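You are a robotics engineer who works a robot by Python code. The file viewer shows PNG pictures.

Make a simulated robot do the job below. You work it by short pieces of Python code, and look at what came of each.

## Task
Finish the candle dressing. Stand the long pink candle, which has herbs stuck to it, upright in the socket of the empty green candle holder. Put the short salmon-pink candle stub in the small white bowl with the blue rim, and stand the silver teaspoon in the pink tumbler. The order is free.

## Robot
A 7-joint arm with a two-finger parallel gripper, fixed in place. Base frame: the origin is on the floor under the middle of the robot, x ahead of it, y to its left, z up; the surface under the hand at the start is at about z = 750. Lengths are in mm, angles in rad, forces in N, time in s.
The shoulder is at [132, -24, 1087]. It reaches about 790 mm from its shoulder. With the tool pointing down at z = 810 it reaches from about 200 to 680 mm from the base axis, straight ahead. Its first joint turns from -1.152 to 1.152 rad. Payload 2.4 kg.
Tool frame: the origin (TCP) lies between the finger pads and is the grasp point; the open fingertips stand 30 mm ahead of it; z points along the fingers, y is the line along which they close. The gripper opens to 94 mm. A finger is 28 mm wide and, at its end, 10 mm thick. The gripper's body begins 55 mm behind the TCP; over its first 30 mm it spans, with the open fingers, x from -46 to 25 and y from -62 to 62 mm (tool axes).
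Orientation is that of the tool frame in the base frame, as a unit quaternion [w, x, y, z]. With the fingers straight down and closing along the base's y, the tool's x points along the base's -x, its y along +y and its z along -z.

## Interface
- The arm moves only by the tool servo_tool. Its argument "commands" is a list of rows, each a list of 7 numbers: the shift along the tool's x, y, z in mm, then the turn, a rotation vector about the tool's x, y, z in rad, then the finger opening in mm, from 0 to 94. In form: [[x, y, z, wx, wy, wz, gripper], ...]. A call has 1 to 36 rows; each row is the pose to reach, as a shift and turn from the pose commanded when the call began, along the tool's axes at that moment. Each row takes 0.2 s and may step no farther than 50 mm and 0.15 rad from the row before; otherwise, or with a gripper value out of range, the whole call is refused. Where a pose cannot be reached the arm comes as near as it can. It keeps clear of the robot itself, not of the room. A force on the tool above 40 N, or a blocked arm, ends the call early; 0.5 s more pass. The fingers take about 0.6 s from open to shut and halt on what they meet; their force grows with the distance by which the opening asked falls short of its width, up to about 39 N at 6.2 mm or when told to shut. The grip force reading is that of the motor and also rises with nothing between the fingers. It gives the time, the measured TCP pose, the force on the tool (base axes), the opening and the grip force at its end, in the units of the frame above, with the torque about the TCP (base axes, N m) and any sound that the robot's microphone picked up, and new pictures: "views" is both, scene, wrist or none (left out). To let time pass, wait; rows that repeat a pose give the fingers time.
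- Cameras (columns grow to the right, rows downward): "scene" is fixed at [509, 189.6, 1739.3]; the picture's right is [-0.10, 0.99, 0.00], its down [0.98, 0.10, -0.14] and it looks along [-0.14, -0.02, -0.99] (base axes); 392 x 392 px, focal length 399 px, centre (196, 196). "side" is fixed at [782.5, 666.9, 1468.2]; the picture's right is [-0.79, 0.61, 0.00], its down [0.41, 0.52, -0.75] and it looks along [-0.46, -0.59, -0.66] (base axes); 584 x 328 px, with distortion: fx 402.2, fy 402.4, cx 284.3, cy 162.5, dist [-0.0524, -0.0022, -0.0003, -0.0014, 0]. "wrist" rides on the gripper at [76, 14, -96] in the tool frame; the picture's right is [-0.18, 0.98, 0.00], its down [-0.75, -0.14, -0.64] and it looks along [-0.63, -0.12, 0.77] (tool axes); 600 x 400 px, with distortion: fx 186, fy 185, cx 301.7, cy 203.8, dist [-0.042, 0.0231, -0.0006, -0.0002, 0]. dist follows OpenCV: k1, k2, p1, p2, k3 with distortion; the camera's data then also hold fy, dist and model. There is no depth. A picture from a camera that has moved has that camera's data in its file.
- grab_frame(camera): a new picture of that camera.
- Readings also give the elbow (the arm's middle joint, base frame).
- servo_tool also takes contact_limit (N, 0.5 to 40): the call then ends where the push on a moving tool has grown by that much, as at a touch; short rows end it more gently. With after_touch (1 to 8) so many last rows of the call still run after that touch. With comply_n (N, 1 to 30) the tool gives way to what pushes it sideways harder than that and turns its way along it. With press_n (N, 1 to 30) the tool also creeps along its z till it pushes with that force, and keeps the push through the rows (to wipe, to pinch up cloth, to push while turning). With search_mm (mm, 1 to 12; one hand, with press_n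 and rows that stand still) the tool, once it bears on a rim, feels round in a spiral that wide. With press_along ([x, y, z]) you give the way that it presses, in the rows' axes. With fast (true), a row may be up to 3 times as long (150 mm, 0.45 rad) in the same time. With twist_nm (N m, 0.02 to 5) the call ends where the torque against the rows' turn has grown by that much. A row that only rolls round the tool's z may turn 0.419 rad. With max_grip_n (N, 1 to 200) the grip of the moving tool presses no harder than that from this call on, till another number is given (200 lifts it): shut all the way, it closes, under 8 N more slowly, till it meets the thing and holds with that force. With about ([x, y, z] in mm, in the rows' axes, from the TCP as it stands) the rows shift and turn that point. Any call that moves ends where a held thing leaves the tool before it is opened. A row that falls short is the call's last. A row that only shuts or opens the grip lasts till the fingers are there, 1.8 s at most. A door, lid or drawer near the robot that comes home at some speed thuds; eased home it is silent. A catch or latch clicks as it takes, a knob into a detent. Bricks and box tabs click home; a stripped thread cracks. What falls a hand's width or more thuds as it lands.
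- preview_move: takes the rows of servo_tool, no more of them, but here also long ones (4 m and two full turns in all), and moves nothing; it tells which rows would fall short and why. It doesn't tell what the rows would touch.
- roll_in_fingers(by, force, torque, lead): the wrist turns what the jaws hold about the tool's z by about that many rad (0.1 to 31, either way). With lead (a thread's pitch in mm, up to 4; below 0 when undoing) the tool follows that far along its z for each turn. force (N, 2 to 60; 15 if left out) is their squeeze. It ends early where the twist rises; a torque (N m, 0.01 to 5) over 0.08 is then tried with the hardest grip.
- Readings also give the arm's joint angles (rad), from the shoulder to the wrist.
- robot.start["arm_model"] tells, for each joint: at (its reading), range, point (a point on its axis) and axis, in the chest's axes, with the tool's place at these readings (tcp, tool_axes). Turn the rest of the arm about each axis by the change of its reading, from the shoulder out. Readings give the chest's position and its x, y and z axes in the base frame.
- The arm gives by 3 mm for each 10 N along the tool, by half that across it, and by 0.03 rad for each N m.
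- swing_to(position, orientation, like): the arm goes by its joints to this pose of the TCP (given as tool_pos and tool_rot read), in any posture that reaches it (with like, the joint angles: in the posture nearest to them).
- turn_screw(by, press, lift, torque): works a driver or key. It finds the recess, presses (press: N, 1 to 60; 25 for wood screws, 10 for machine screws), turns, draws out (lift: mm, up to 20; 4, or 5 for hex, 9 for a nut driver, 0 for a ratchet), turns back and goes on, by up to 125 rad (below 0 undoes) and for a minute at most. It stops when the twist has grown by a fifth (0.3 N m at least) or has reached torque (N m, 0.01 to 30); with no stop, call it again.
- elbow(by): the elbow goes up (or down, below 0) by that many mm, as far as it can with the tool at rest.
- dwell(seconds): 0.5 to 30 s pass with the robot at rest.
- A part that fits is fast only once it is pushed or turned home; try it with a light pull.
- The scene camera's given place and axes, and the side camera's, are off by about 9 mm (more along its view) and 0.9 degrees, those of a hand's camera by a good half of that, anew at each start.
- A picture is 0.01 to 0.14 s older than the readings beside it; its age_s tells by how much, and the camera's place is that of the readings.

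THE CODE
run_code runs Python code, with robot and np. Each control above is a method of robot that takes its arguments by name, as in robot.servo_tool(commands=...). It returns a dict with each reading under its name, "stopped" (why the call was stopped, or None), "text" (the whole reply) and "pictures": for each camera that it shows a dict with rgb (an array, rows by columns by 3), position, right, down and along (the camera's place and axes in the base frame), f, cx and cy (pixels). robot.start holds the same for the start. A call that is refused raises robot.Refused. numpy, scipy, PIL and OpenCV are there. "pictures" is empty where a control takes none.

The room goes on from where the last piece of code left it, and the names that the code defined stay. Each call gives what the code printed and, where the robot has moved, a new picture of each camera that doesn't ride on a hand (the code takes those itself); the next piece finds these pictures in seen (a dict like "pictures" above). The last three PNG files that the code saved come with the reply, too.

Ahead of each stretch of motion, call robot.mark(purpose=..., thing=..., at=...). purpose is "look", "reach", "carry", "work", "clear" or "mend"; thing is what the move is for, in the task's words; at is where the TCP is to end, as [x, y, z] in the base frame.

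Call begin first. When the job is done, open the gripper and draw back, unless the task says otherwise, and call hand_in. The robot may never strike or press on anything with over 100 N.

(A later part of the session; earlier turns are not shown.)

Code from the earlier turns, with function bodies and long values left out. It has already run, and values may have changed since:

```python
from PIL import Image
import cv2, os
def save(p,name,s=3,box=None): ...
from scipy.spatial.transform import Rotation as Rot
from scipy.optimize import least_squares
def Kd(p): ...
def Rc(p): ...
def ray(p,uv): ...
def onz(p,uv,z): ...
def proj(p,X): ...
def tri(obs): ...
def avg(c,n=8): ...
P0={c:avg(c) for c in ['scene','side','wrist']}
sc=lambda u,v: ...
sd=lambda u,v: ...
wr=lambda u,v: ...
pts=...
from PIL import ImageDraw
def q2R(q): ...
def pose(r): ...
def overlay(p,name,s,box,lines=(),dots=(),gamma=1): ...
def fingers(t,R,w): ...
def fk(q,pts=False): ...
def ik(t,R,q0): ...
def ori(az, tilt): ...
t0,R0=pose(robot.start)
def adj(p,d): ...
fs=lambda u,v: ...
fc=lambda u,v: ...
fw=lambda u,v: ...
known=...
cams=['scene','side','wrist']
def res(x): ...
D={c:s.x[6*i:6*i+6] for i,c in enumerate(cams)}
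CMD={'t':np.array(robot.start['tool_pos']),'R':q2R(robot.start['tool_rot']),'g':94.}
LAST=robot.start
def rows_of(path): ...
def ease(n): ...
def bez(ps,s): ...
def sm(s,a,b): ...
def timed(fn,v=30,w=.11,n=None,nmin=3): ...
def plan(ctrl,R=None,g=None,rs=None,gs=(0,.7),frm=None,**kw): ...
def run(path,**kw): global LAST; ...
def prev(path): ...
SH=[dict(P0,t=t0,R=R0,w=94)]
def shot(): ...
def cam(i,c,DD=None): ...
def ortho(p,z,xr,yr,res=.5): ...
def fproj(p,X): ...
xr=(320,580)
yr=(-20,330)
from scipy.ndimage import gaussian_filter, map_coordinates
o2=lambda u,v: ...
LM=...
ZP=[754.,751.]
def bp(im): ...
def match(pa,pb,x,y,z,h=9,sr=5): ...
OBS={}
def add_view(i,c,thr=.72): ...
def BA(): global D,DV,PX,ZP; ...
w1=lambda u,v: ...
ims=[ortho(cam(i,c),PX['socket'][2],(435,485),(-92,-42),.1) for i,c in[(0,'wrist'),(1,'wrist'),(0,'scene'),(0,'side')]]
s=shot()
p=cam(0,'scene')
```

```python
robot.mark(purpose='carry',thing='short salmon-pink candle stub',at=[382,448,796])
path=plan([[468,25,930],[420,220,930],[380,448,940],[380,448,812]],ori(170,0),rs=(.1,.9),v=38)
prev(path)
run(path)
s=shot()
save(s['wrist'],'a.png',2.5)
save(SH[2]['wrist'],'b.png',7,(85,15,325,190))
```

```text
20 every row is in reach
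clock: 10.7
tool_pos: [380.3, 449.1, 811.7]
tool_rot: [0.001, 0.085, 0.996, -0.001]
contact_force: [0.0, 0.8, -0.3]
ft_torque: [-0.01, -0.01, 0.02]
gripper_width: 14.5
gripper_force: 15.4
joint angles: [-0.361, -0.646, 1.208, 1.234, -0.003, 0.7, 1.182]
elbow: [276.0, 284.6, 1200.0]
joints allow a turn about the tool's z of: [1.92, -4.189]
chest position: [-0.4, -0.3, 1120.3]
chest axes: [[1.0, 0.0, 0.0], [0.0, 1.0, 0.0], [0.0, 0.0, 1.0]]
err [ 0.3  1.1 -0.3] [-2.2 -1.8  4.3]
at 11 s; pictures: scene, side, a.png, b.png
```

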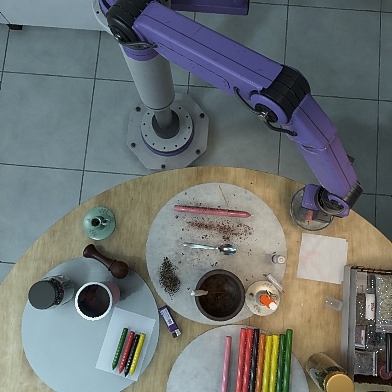

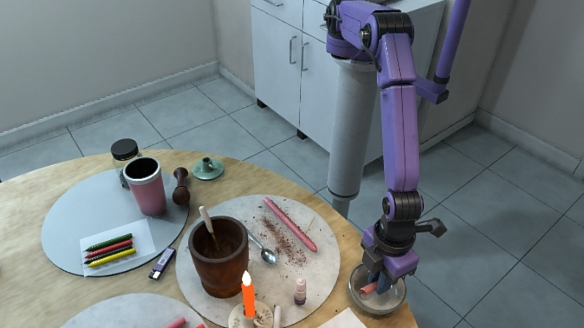

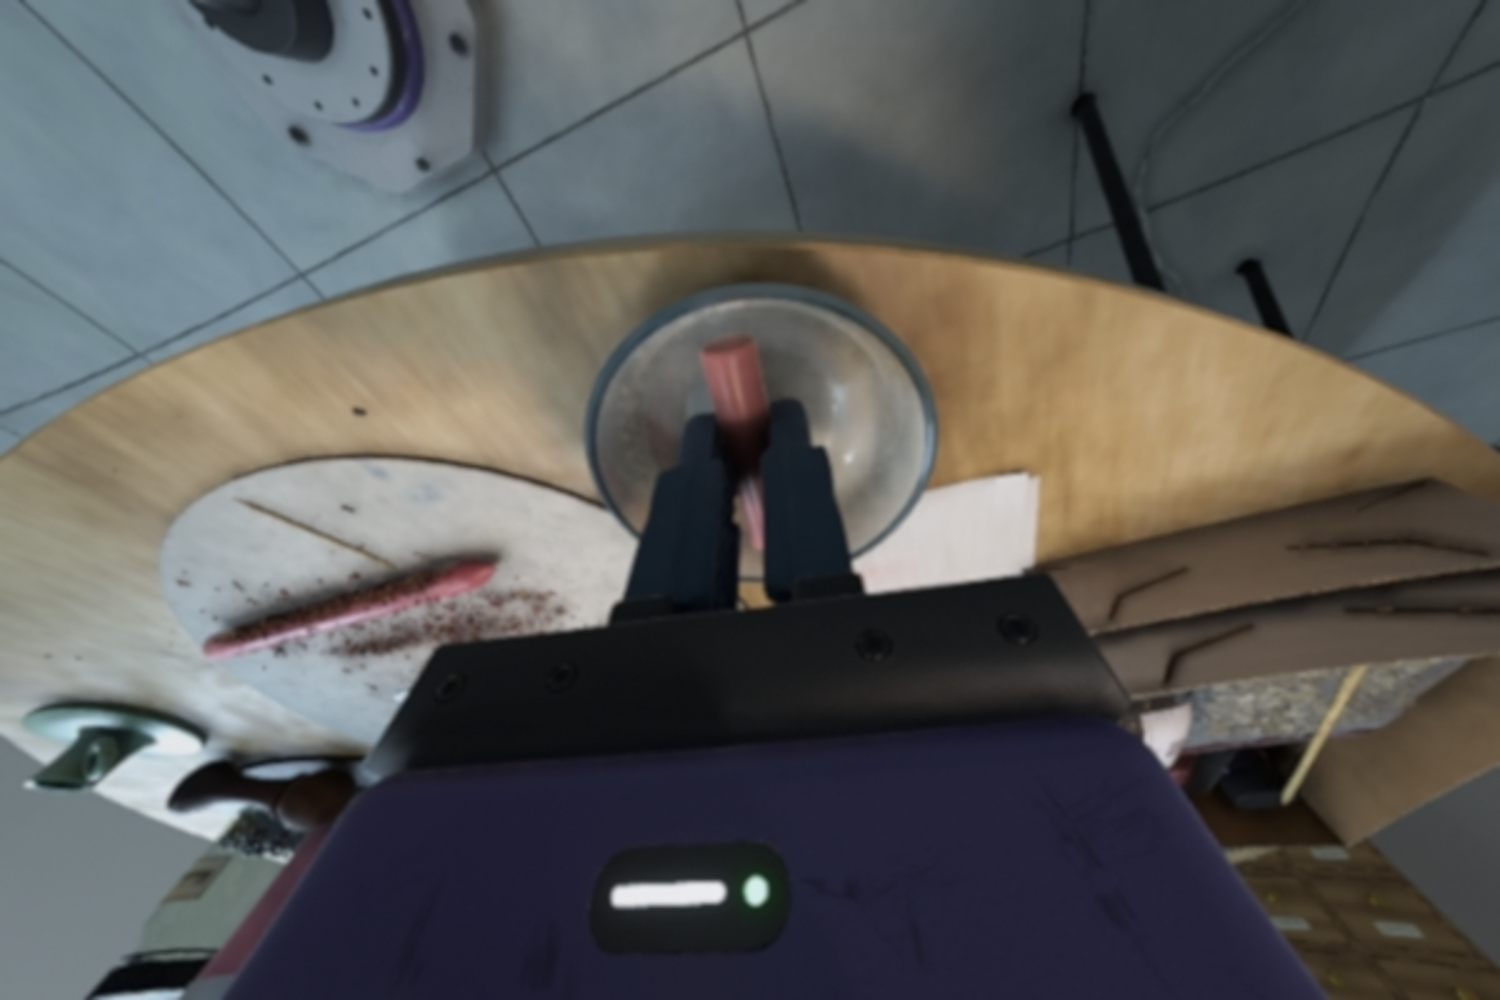

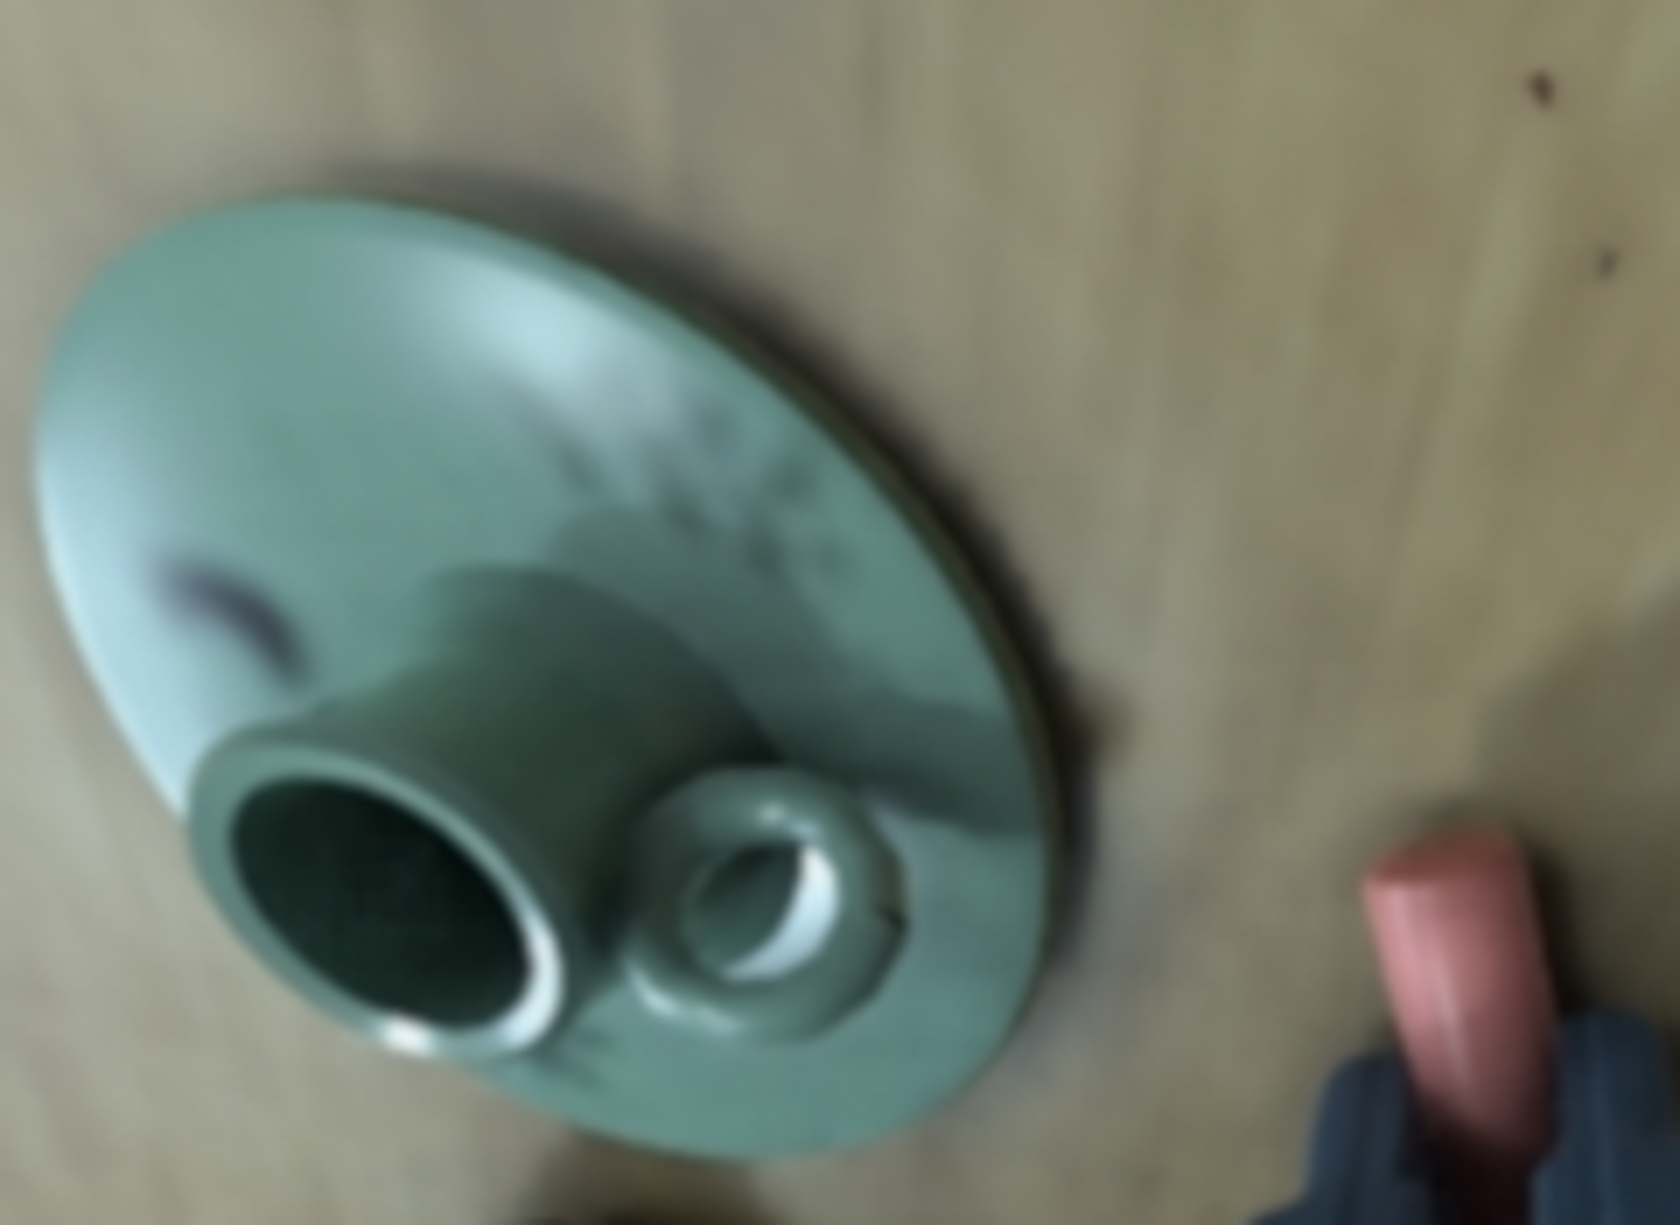

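```python
a=CMD['t'].copy();b=np.array([380.5,447.8,790])
r=run([(a+(b-a)*k/8,CMD['R'],0) for k in range(1,9)],contact_limit=2.5)
```

```text
clock: 12.4
tool_pos: [380.8, 447.0, 799.6]
tool_rot: [0.001, 0.085, 0.996, -0.001]
contact_force: [-0.5, -0.1, 0.2]
ft_torque: [0.04, 0.01, 0.0]
gripper_width: 14.5
gripper_force: 15.2
joint angles: [-0.367, -0.637, 1.241, 1.218, -0.003, 0.682, 1.176]
elbow: [277.5, 288.1, 1188.8]
joints allow a turn about the tool's z of: [1.92, -4.189]
chest position: [-0.4, -0.3, 1120.3]
chest axes: [[1.0, 0.0, 0.0], [0.0, 1.0, 0.0], [0.0, 0.0, 1.0]]
stopped in row 6: the force on the tool changed by as much as was asked; the commanded pose now lies on the row's line, as far along as the tool got
at 12 s; pictures: scene, side
```

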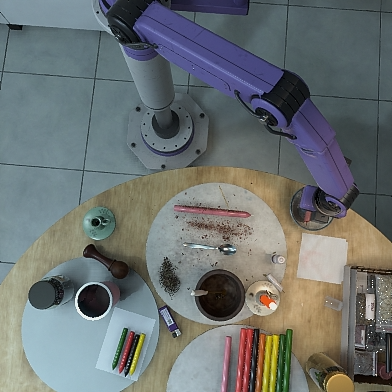

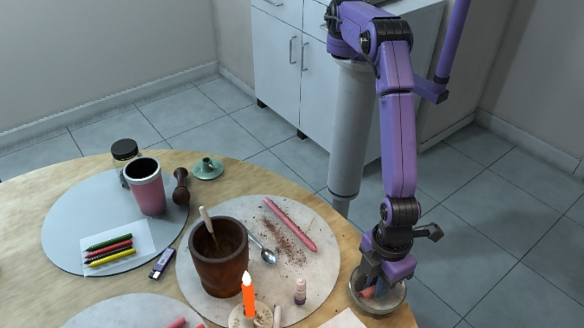

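```python
add_view(2,'wrist');add_view(3,'wrist')
def hole(p,c,z,R_=14):
    im=ortho(p,z,(c[0]-R_,c[0]+R_),(c[1]-R_,c[1]+R_),.1).astype(float).mean(2)
    im=gaussian_filter(im,1.5);E=[]
    for a in np.linspace(0,2*np.pi,60,endpoint=False):
        rr=np.arange(70,125,.5);v=map_coordinates(im,[R_*10+rr*np.cos(a),R_*10+rr*np.sin(a)],order=1)
        g=np.gradient(gaussian_filter(v,3));k=g.argmax();E.append(rr[k]/10*np.array([np.cos(a),np.sin(a)]))
    E=np.array(E);s=least_squares(lambda x:np.linalg.norm(E-x[:2],axis=1)-x[2],[0,0,10],loss='soft_l1',f_scale=.2)
    X=np.array([c[0]+s.x[0],c[1]+s.x[1],z]);print('hole',X,s.x[2],np.std(s.fun));return fproj(p,X)[0]
for i in(1,2):OBS[('socket',i,'wrist')]=hole(cam(i,'wrist'),PX['socket'],PX['socket'][2])
def blob(p,uv,h=3):
    g=p['rgb'].astype(float).mean(2);d=gaussian_filter(g,3)-gaussian_filter(g,1)
    u,v=int(round(uv[0])),int(round(uv[1]));w=d[v-h:v+h+1,u-h:u+h+1];i,j=np.unravel_index(w.argmax(),w.shape);v+=i-h;u+=j-h
    f=lambda l,m_,r:.5*(l-r)/(l-2*m_+r)
    return np.array([u+f(*d[v,u-1:u+2]),v+f(*d[v-1:v+2,u])])
for n,a,b in[('t1',(748,80),(762,69)),('t2',(765,123),(786,131)),('t3',(910,224),(981,272)),('t4',(884,253),(943,308)),('t5',(869,287),(920,351))]:
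    OBS[(n,1,'wrist')]=blob(SH[1]['wrist'],wr(*a),2);OBS[(n,2,'wrist')]=blob(SH[2]['wrist'],wr(*b),2)
BA()
xr=(465,535);yr=(130,290)
ims=[ortho(cam(i,c),760,xr,yr,.2) for i,c in[(0,'wrist'),(1,'wrist'),(2,'wrist'),(0,'scene'),(0,'side'),(3,'scene')]]
Image.fromarray(np.hstack([np.vstack(ims[:3]),np.vstack(ims[3:])])).save('a.png')
save(SH[2]['wrist'],'b.png',12,(405,215,525,285))
p=dict(SH[3]['scene']);overlay(p,'c.png',14,(65,270,135,330),gamma=.5)
```

```text
2 wrist [(0, 0.93, 0.4, -0.2), (1, 0.92, 0.2, -0.6), (2, 0.95, 0.1, -0.6), (4, 0.84, 0.1, -0.3), (13, 0.79, 1.1, -1.5), (17, 0.84, -0.5, -1.1)]
3 wrist [(0, 0.88, 2.6, 1.6), (2, 0.78, 2.7, 1.5), (3, 0.88, 2.2, 0.8), (9, 0.85, 2.6, 2.3), (10, 0.94, 3.5, 1.5)]
hole [464.7 -69.8 785.4] 9.693171818740772 0.14787948013498498
hole [463.9 -69.4 785.4] 9.807231458008768 0.4871271859136175
{'scene': array([ -1.1,  -4. , -10.5, -13. ,  -6.8,  19.6]), 'side': array([ 2.5, -1. , -2. , -5.8, -2.2, -7.1]), 'wrist': array([ 2.3,  0.2, -2.2,  1.8, -5.6,  5.3])} [753.9 749.2] sd [0.7 0.5 1.  1.9 1.6 1.5 0.9 1. ] rms 0.5672115096478395 2.2489210348890083
[[ 0.2  0.1  0.  -0.4  1.4 -0.3]
 [ 0.1 -0.2  0.   0.4 -1.7  1.8]
 [-0.1  0.  -0.1  0.   0.4 -0.7]
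 [-0.1 -0.1 -0.1  0.2 -0.5  0.1]]
{'socket': array([463.3, -70.2, 785.4]), 'tumbler': array([633.8, -28.3, 882.6]), 'bowl': array([385. , 451.5, 783.2]), 'bottle top': array([513.1, 373.2, 831.9]), 'mortar': array([598.6, 238.1, 881.3]), 'jar': array([ 633.2, -146.7,  865.3]), 'napkin': array([443.4, 438.3, 752.1]), 't1': array([389.4,  -2.5, 761. ]), 't2': array([396.4,   5.4, 753. ]), 't3': array([405.9,  63.6, 750.6]), 't4': array([417.2,  59.5, 750.7]), 't5': array([429.1,  59. , 751.9])}
at 12 s; pictures: a.png, b.png, c.png
```

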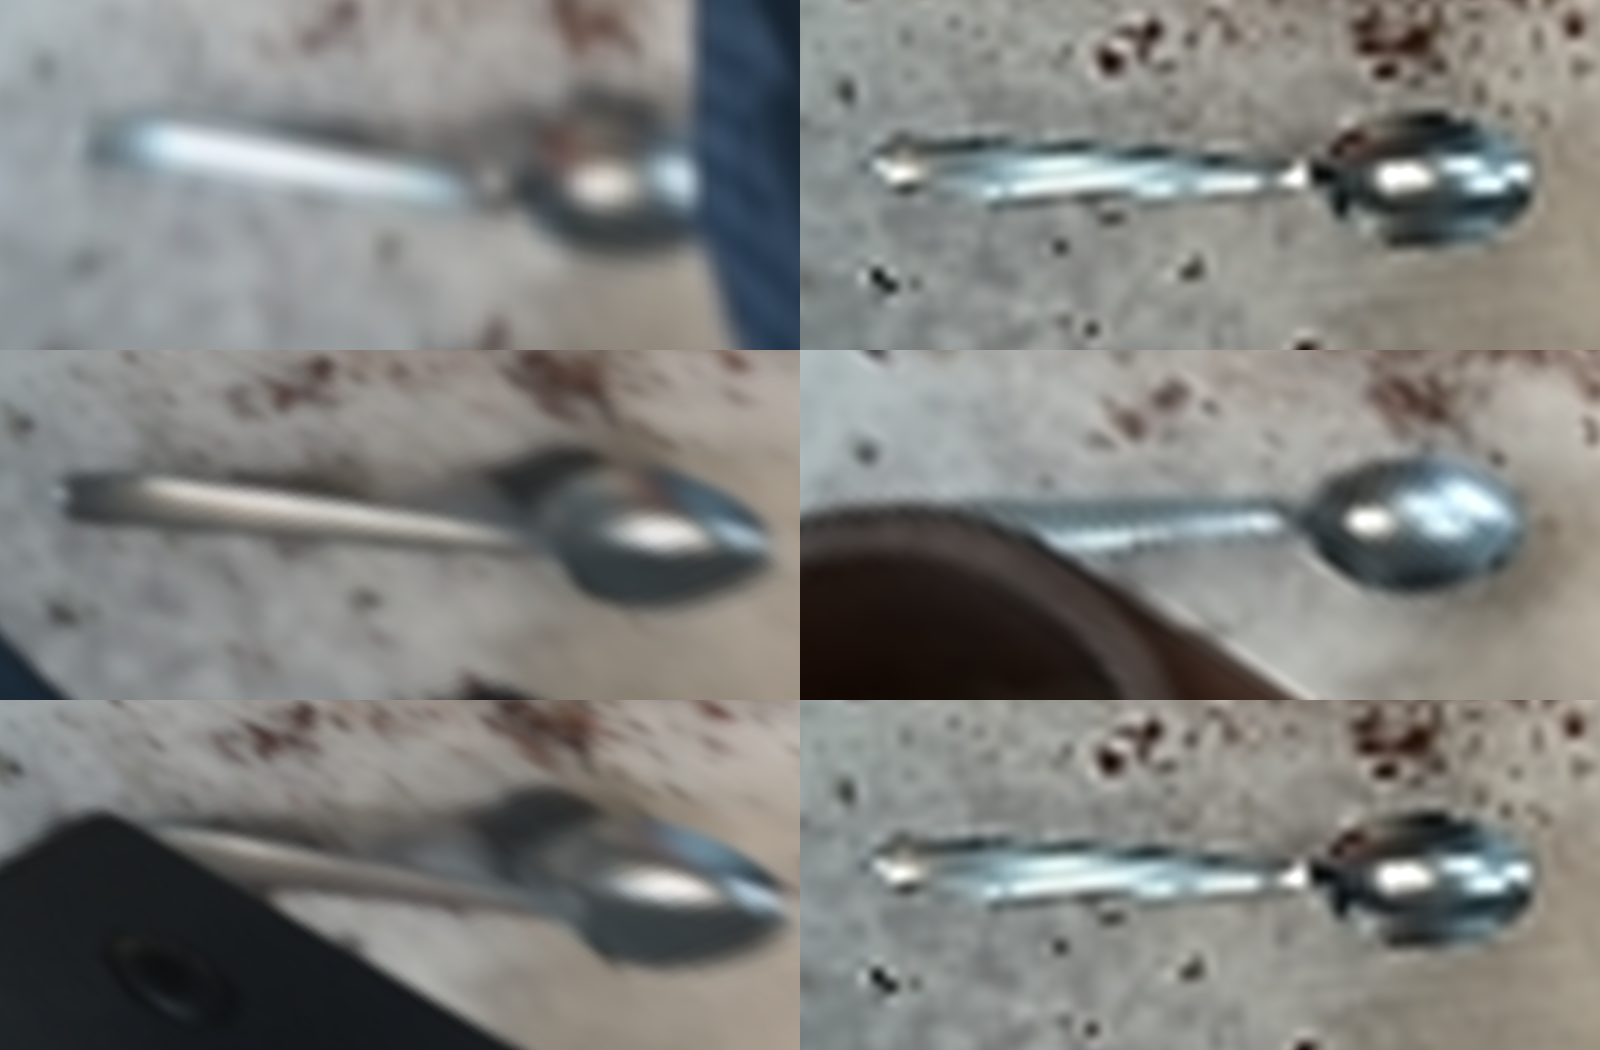

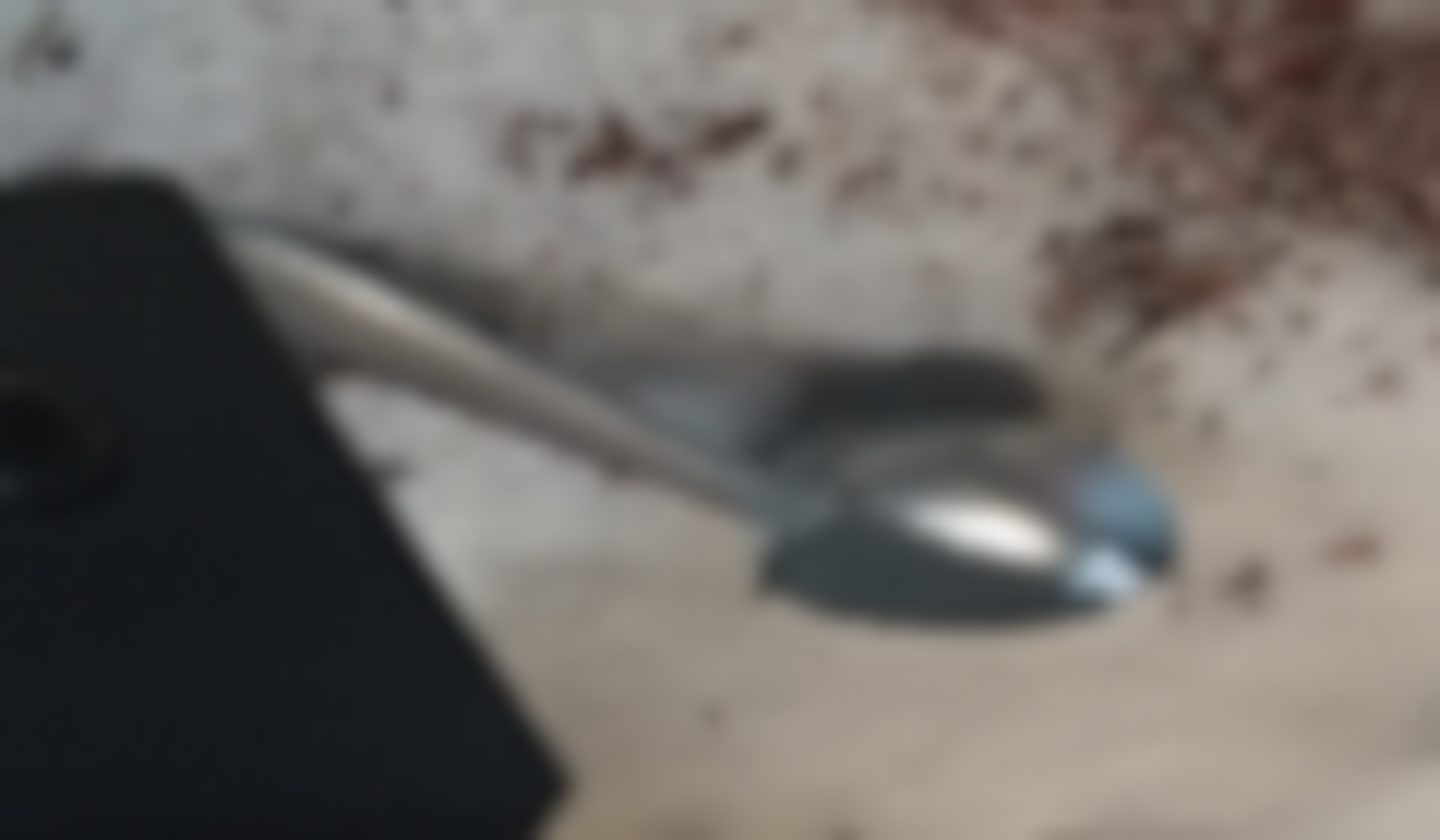

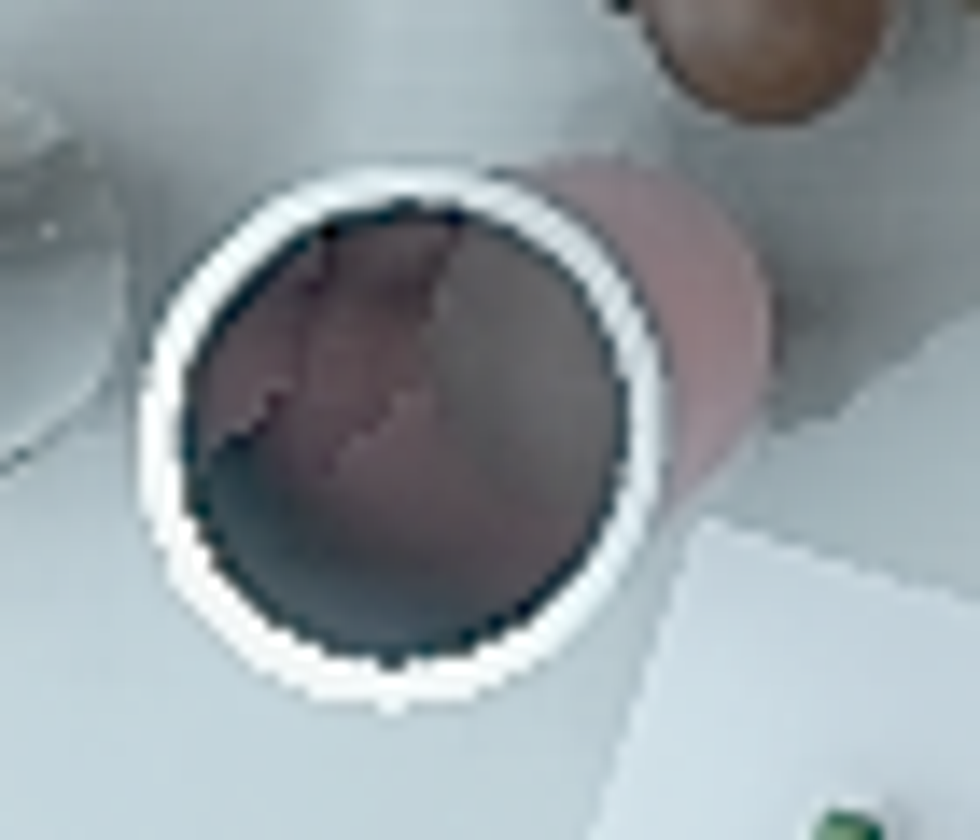

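```python
CMD.update(t=np.array([380.3,447.9,799.7]),R=ori(170,0))
def run(path,**kw):
    global LAST
    r=robot.servo_tool(commands=rows_of(path),**kw);LAST=r
    print('\n'.join(l for l in r['text'].split('\n') if not l.startswith(('chest','joints allow'))))
    t,R=pose(r)
    if r['stopped']:
        full=[(CMD['t'],CMD['R'],CMD['g'])]+list(path);best=None
        for a,b in zip(full,full[1:]):
            d=b[0]-a[0];u=np.clip((t-a[0])@d/(d@d+1e-9),0,1);x=a[0]+u*d;e=np.linalg.norm(x-t)
            if best is None or e<best[0]:best=(e,x,a[1]@Rot.from_rotvec(u*Rot.from_matrix(a[1].T@b[1]).as_rotvec()).as_matrix(),b[2])
        CMD.update(t=best[1],R=best[2],g=best[3])
    else: CMD.update(t=path[-1][0],R=path[-1][1],g=path[-1][2])
    print('err',t-CMD['t'],Rot.from_matrix(R@CMD['R'].T).as_rotvec()*1000)
    return r
OB={'mortar':(598,238,56,883),'mspoon':(595,188,20,918),'flame':(607,346,12,920),'bottle':(513,373,14,834),'tumbler':(634,-28,42,885),'jar':(633,-147,38,868),'holder':(463,-70,30,787),'pestle':(578,-3,25,796),'pestle2':(535,-80,20,790),'bowl':(383,449,56,787),'table':(800,200,600,754)}
def boxpts(x,y,z,n=5):
    return np.array([[a,b,c] for a in np.linspace(*x,n) for b in np.linspace(*y,n) for c in np.linspace(*z,n)])
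def handpts(g):
    cyl=np.array([[48*np.cos(a),48*np.sin(a),z] for a in np.arange(0,6.28,.4) for z in(-115,-150,-200,-235)])
    return {'fing':boxpts((-14,14),(-g/2-14,g/2+14),(-55,30)),'body':boxpts((-46,27),(-62,62),(-105,-55)),'cam':boxpts((66,112),(-5,38),(-132,-86)),'wrist':cyl}
def clear(path,extra=None):
    out={}
    for i,(t,R,g) in enumerate(path):
        H=handpts(max(g,15))
        if extra is not None:H['held']=extra
        for hn,Q in H.items():
            W=Q@R.T+t
            for n,(x,y,r_,z) in OB.items():
                a=np.hypot(W[:,0]-x,W[:,1]-y)-r_;b=W[:,2]-z
                d=np.where((a>0)&(b>0),np.hypot(a,b),np.maximum(a,b)).min()
                if n not in out or d<out[n][0]:out[n]=(round(float(d)),hn,i)
    print(out)
CORN=np.array([-14.,0,30])
Rs=ori(88.5,55)
pre=np.array([498,178,790])-Rs@CORN
print(pre)
p1=plan([[380,448,930],[420,300,925],[490,150,900],pre],Rs,28,rs=(.1,.9),frm=(CMD['t'],CMD['R'],28),v=40,w=.13)
prev(p1);clear(p1)
print([ (t+R@[0,0,30]).round().tolist() for t,R,g in p1])
clear([(np.array([499,190,754.5])-Rs@CORN,Rs,28)])
```

```text
[497.6 161.5 818.7]
21 every row is in reach
{'mortar': (28, 'fing', 20), 'mspoon': (41, 'body', 14), 'flame': (98, 'body', 9), 'bottle': (74, 'fing', 8), 'tumbler': (65, 'wrist', 20), 'jar': (120, 'wrist', 20), 'holder': (96, 'wrist', 20), 'pestle': (54, 'body', 20), 'pestle2': (108, 'wrist', 20), 'bowl': (-11, 'fing', 0), 'table': (22, 'fing', 0)}
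[[380.0, 448.0, 776.0], [381.0, 445.0, 796.0], [384.0, 434.0, 825.0], [389.0, 416.0, 847.0], [394.0, 399.0, 859.0], [399.0, 383.0, 867.0], [404.0, 368.0, 872.0], [409.0, 353.0, 875.0], [414.0, 339.0, 878.0], [420.0, 325.0, 879.0], [426.0, 310.0, 879.0], [433.0, 296.0, 879.0], [440.0, 282.0, 878.0], [447.0, 267.0, 876.0], [455.0, 253.0, 872.0], [463.0, 237.0, 868.0], [472.0, 221.0, 860.0], [483.0, 204.0, 848.0], [493.0, 189.0, 827.0], [497.0, 185.0, 808.0], [498.0, 186.0, 801.0]]
{'mortar': (22, 'fing', 0), 'mspoon': (38, 'body', 0), 'flame': (150, 'fing', 0), 'bottle': (153, 'fing', 0), 'tumbler': (58, 'wrist', 0), 'jar': (116, 'wrist', 0), 'holder': (77, 'wrist', 0), 'pestle': (42, 'body', 0), 'pestle2': (86, 'wrist', 0), 'bowl': (202, 'fing', 0), 'table': (0, 'fing', 0)}
at 12 s; pictures: scene, side
```

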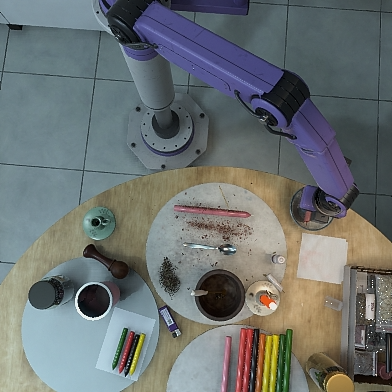

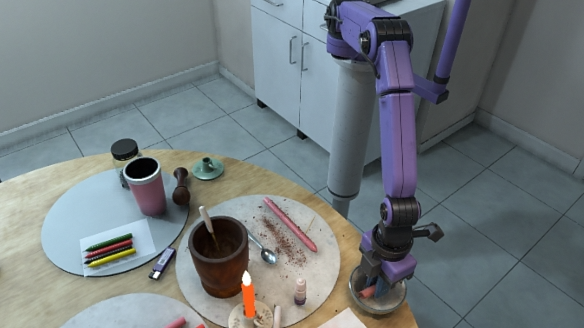

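```python
robot.mark(purpose='clear',thing='short salmon-pink candle stub',at=[381,447,800])
r=run([(CMD['t'],CMD['R'],28)])
assert r['gripper_width']>24
robot.mark(purpose='reach',thing='silver teaspoon',at=[499,173,783])
p1=plan([[380,448,930],[420,300,925],[490,150,900],pre],Rs,28,rs=(.1,.9),v=40,w=.13)
run(p1)
s=shot()
save(s['wrist'],'a.png',2.5)
save(s['side'],'b.png',3.5,(40,60,460,328))
```

```text
clock: 13.2
tool_pos: [380.9, 447.0, 799.5]
tool_rot: [0.001, 0.085, 0.996, -0.001]
contact_force: [-0.6, -0.1, 1.3]
mean force: [0.43, 0.14, 0.17]
ft_torque: [0.01, 0.01, -0.03]
gripper_width: 28.5
gripper_force: 0.1
joint angles: [-0.367, -0.637, 1.241, 1.216, -0.003, 0.682, 1.176]
elbow: [277.5, 288.1, 1188.8]
err [ 0.6 -0.9 -0.2] [-2.2 -1.8  4.3]
clock: 17.8
tool_pos: [497.1, 163.5, 820.3]
tool_rot: [-0.323, 0.633, 0.621, 0.33]
contact_force: [-1.4, -0.1, -0.5]
ft_torque: [0.0, -0.03, 0.04]
gripper_width: 28.5
gripper_force: 0.0
joint angles: [0.431, -0.581, 1.251, 1.637, 1.56, 0.939, 0.309]
elbow: [404.3, -13.2, 1188.1]
err [-0.5  2.   1.6] [ 0.2 -0.9  6.6]
at 18 s; pictures: scene, side, a.png, b.png
```

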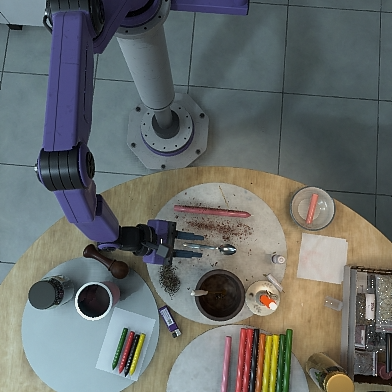

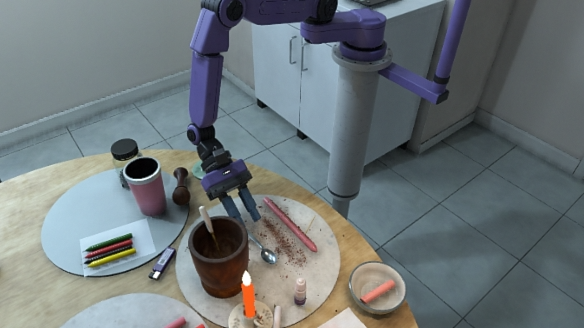

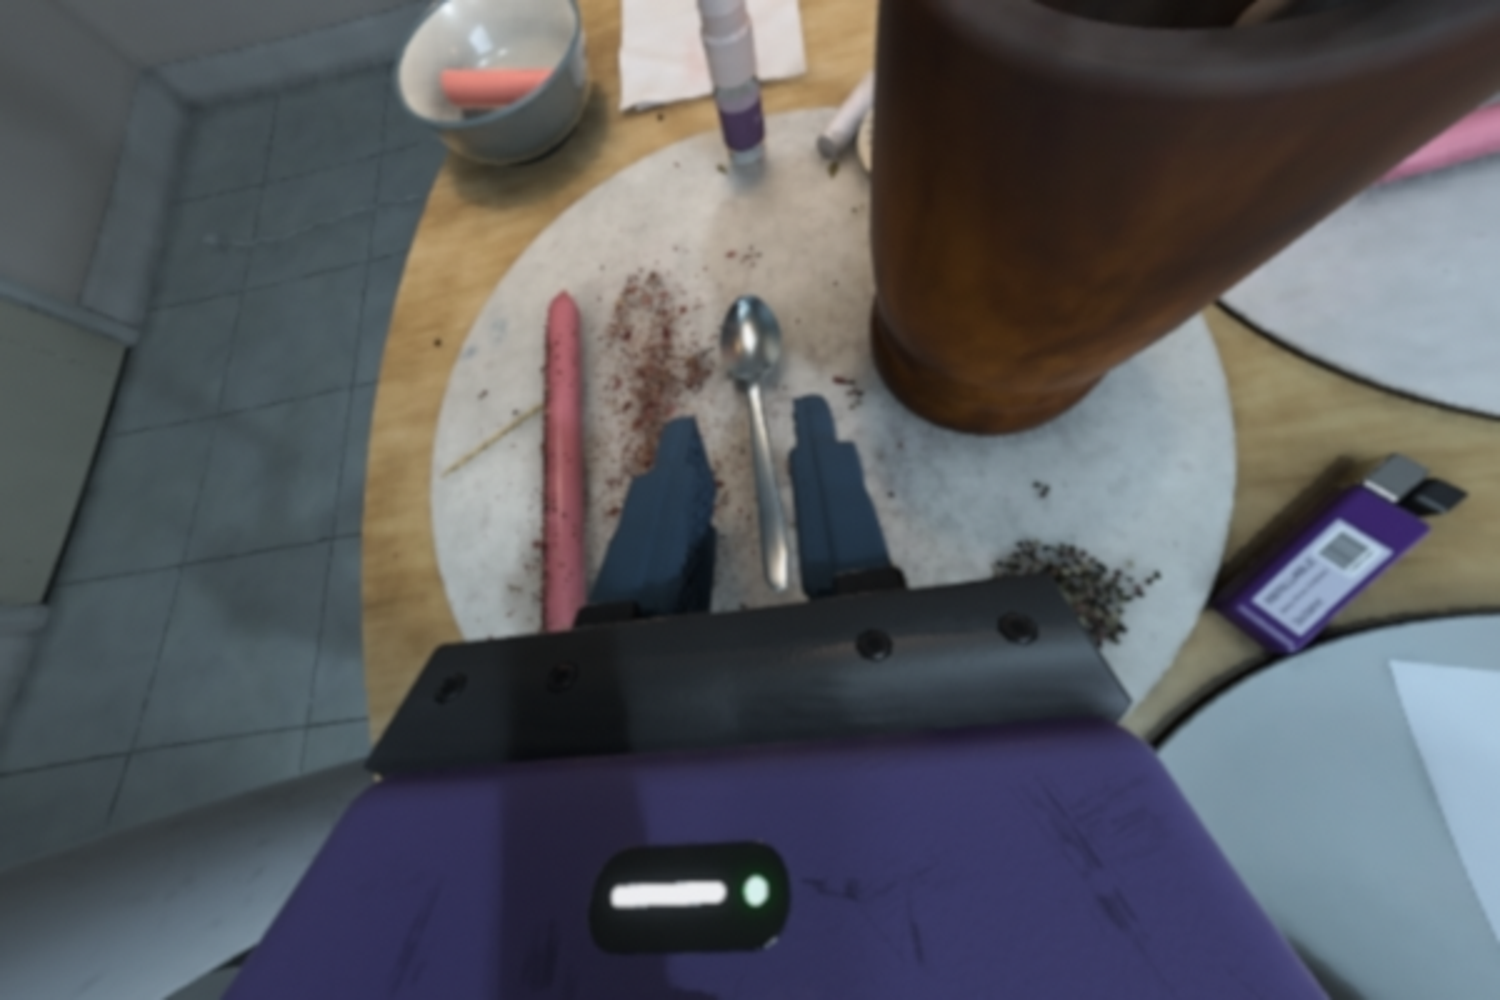

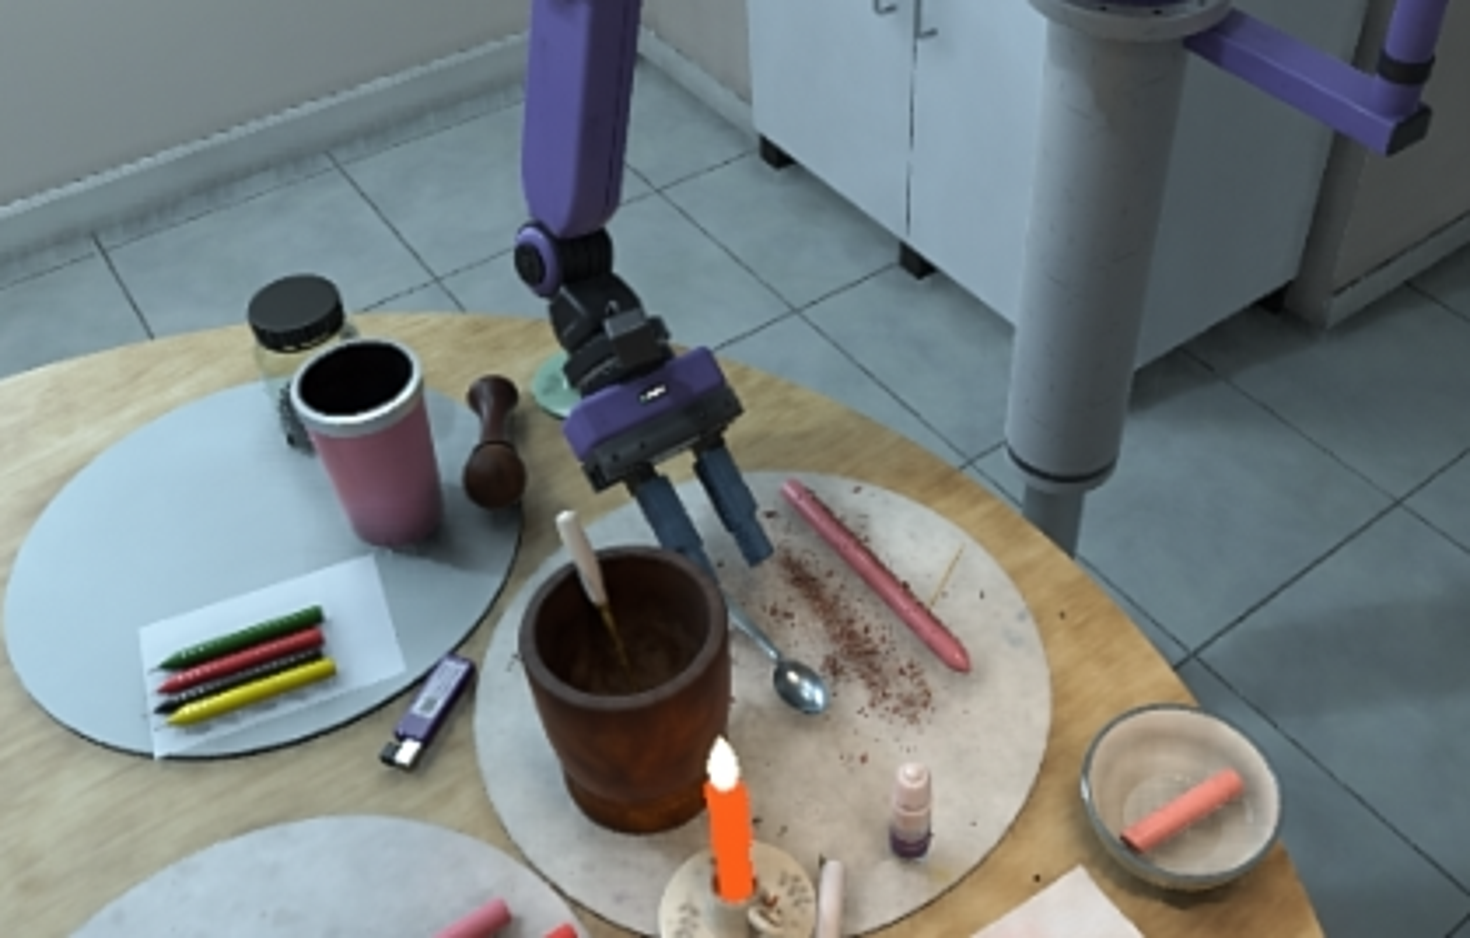

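```python
for k in list(OBS):
    if k[0]=='t1':del OBS[k]
add_view(4,'wrist');BA()
xr=(475,525);yr=(130,290)
ims=[ortho(cam(i,c),ZP[0],xr,yr,.125) for i,c in[(4,'wrist'),(1,'wrist'),(2,'wrist')]]
im=Image.fromarray(np.vstack(ims));d=ImageDraw.Draw(im)
for k in range(3):
    for y in range(140,290,10):
        for x in (490,500,510):
            u=(y-130)*8;v=(x-475)*8+k*400;d.ellipse((u-1,v-1,u+1,v+1),fill=(255,255,0))
        d.text((u,k*400+5),str(y))
im.save('a.png')
```

```text
4 wrist [(3, 0.91, -1.5, 2.4), (5, 0.84, 0.9, 1.8), (8, 0.83, -0.0, 2.0), (9, 0.97, 0.1, 2.0), (10, 0.9, -0.8, 4.1), (12, 0.76, -0.1, 2.2), (13, 0.83, 0.6, 1.8), (15, 0.86, 0.3, 2.4), (16, 0.86, 0.2, 1.2)]
{'scene': array([ -1.7,  -4.3, -11.3, -13.5,  -5.8,  19.7]), 'side': array([ 2.2, -0.7, -3. , -5.3, -1.9, -7.3]), 'wrist': array([ 2.6,  0.6, -2.3,  1.4, -5.6,  5.2])} [754.4 750.2] sd [0.5 0.4 0.8 1.7 1.3 1.4 0.6 0.8] rms 0.5910586571292803 2.635797168685599
[[ 0.3  0.1 -0.1 -0.1  1.5  0. ]
 [ 0.2 -0.1  0.1  0.3 -1.8  2. ]
 [-0.1  0.1 -0.1 -0.1  0.3 -0.5]
 [-0.1 -0.1 -0.1  0.3 -0.5  0.2]
 [-0.   0.2  0.1 -0.7  0.2 -0.7]]
{'socket': array([463.5, -69.8, 785.9]), 'tumbler': array([634.1, -28.2, 882.9]), 'bowl': array([385.4, 451.9, 783.8]), 'bottle top': array([513.4, 373.6, 832.4]), 'mortar': array([598.9, 238.4, 881.6]), 'jar': array([ 633.4, -146.5,  865.7]), 'napkin': array([443.8, 438.8, 752.7]), 't2': array([396.7,   5.9, 752.6]), 't3': array([406.2,  64.1, 751. ]), 't4': array([417.5,  59.9, 751. ]), 't5': array([429.5,  59.5, 752.3])}
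at 18 s; pictures: a.png
```

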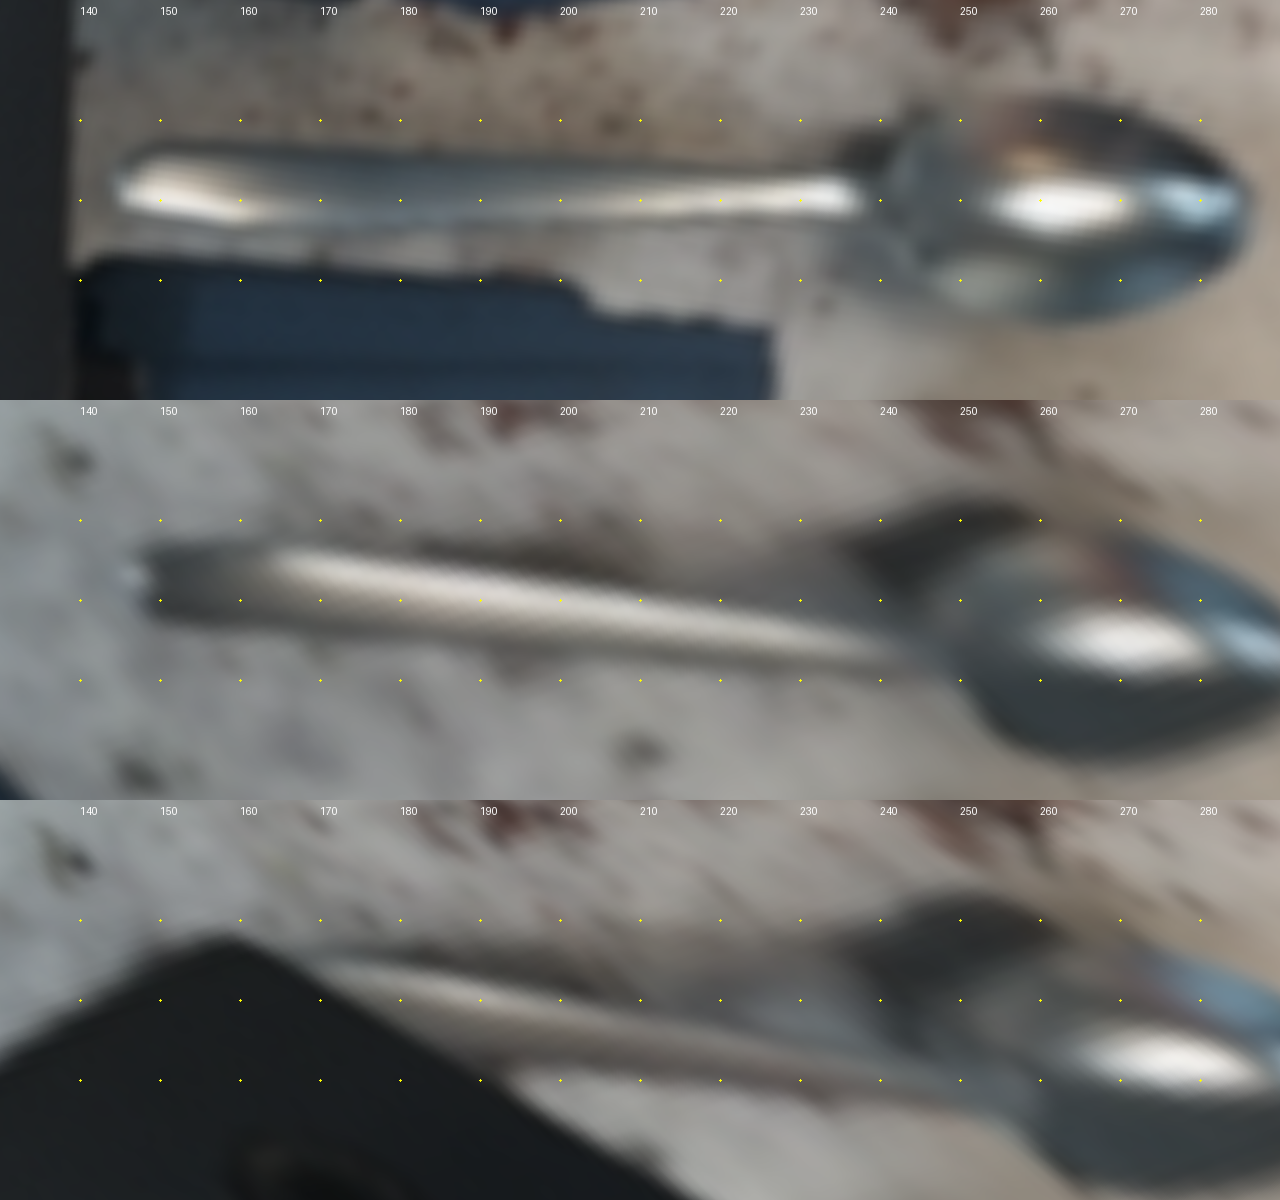

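```python
a=CMD['t'].copy();b=np.array([499.4,191.5,751.3])-Rs@CORN
L=np.linalg.norm(b-a);print(L)
ds=np.array([4,9,14,19,24,28.5,32,34.5,36.2,37.5,38.7,39.9,41])/41
r=run([(a+(b-a)*k,Rs,28) for k in ds],contact_limit=2.5)
t,R=pose(r);print('corner',t+R@CORN)
s=shot();save(s['wrist'],'a.png',6,(200,100,400,260))
```

```text
41.01097414107599
clock: 20.8
tool_pos: [499.6, 175.8, 781.9]
tool_rot: [-0.322, 0.635, 0.62, 0.33]
contact_force: [0.5, -0.4, 0.2]
ft_torque: [0.0, 0.02, 0.02]
gripper_width: 28.5
gripper_force: 0.0
joint angles: [0.449, -0.635, 1.375, 1.518, 1.6, 0.93, 0.304]
elbow: [408.2, -5.7, 1151.1]
stopped in row 12: the force on the tool changed by as much as was asked; the commanded pose now lies on the row's line, as far along as the tool got
err [0.7 1.3 0.5] [-1.6 -0.2  2.1]
corner [500.  192.3 753.2]
at 21 s; pictures: scene, side, a.png
```

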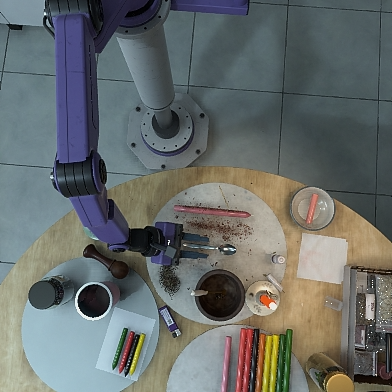

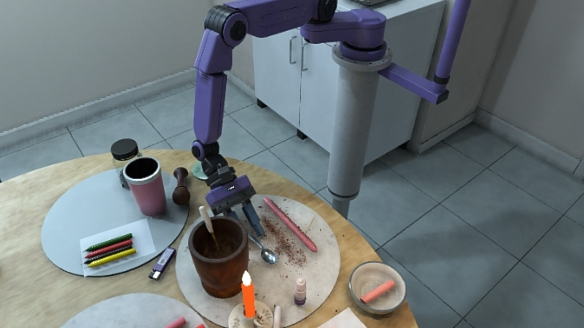

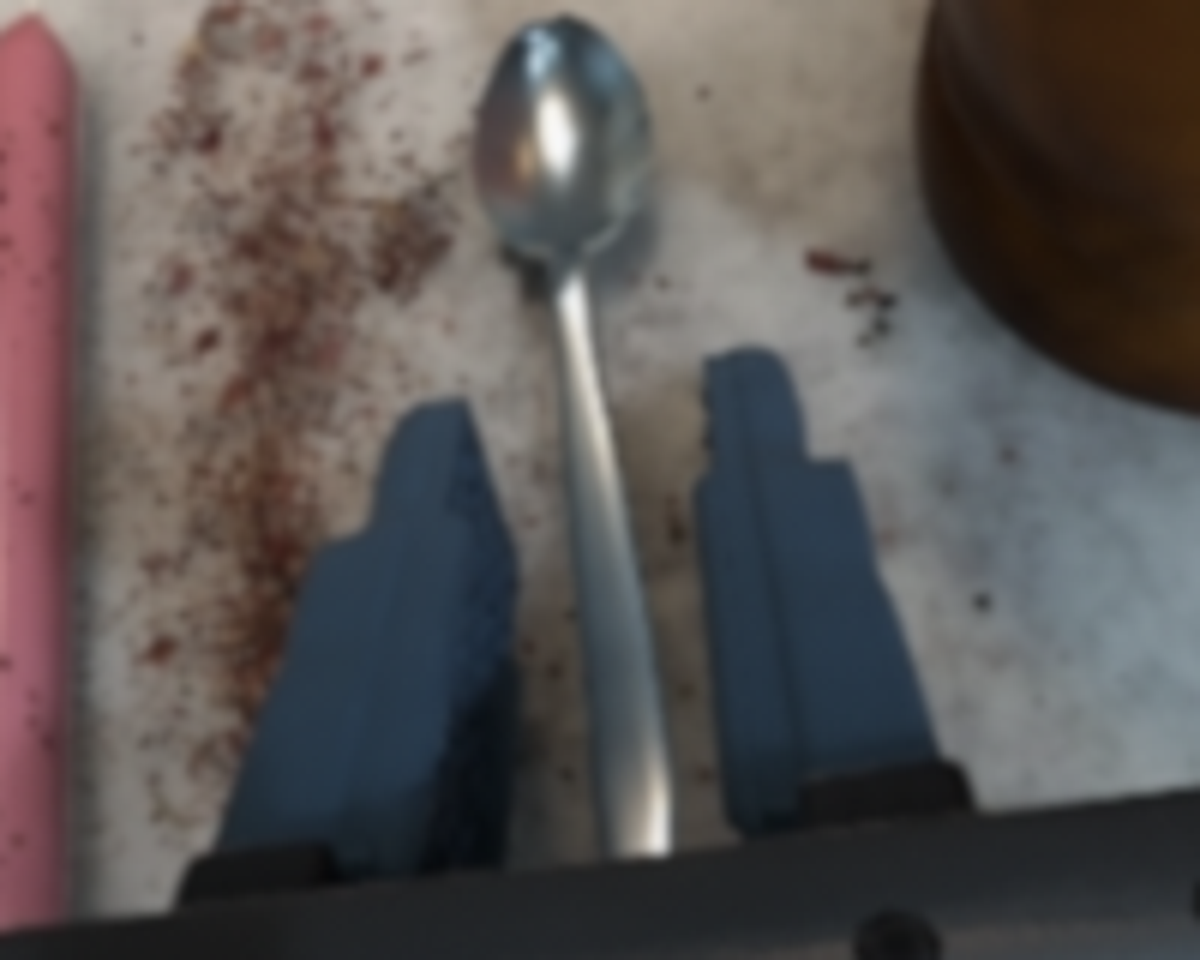

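```python
r=run([(CMD['t'],CMD['R'],0)],max_grip_n=22)
s=shot();save(s['wrist'],'a.png',6,(200,90,400,260))
tg_,Rg_=pose(r)
SP=(np.array([[499.3,145,756],[499.5,170,756],[500,192,758.5],[500.5,228,764],[501,255,762],[501,278,765]])-tg_)@Rg_
print(SP)
# tumbler rim fit
for z in (880,884,888):
    ims=[ortho(cam(0,c),z,(580,690),(-83,27),.25) for c in('scene','side')]
    row=np.hstack(ims) 
    for k in range(2): cv2.circle(row,(220+440*k,216),140,(255,255,0),1)
    rows_=row if z==880 else np.vstack([rows_,row])
Image.fromarray(rows_).save('b.png')
```

```text
clock: 22.2
tool_pos: [499.5, 175.8, 781.9]
tool_rot: [-0.322, 0.635, 0.62, 0.33]
contact_force: [-0.6, -0.6, -1.0]
mean force: [-0.08, -0.3, 0.37]
ft_torque: [0.06, 0.0, -0.02]
gripper_width: 5.8
gripper_force: 16.1
joint angles: [0.449, -0.635, 1.375, 1.518, 1.6, 0.93, 0.304]
elbow: [408.2, -5.7, 1151.1]
err [0.6 1.3 0.5] [-1.6 -0.2  2.1]
[[-38.9   0.5 -10.3]
 [-24.5   0.1  10.1]
 [ -9.8   0.1  26.7]
 [ 15.4  -0.3  53. ]
 [ 29.3  -0.4  76.3]
 [ 44.9  -1.   93.3]]
at 22 s; pictures: scene, side, a.png, b.png
```

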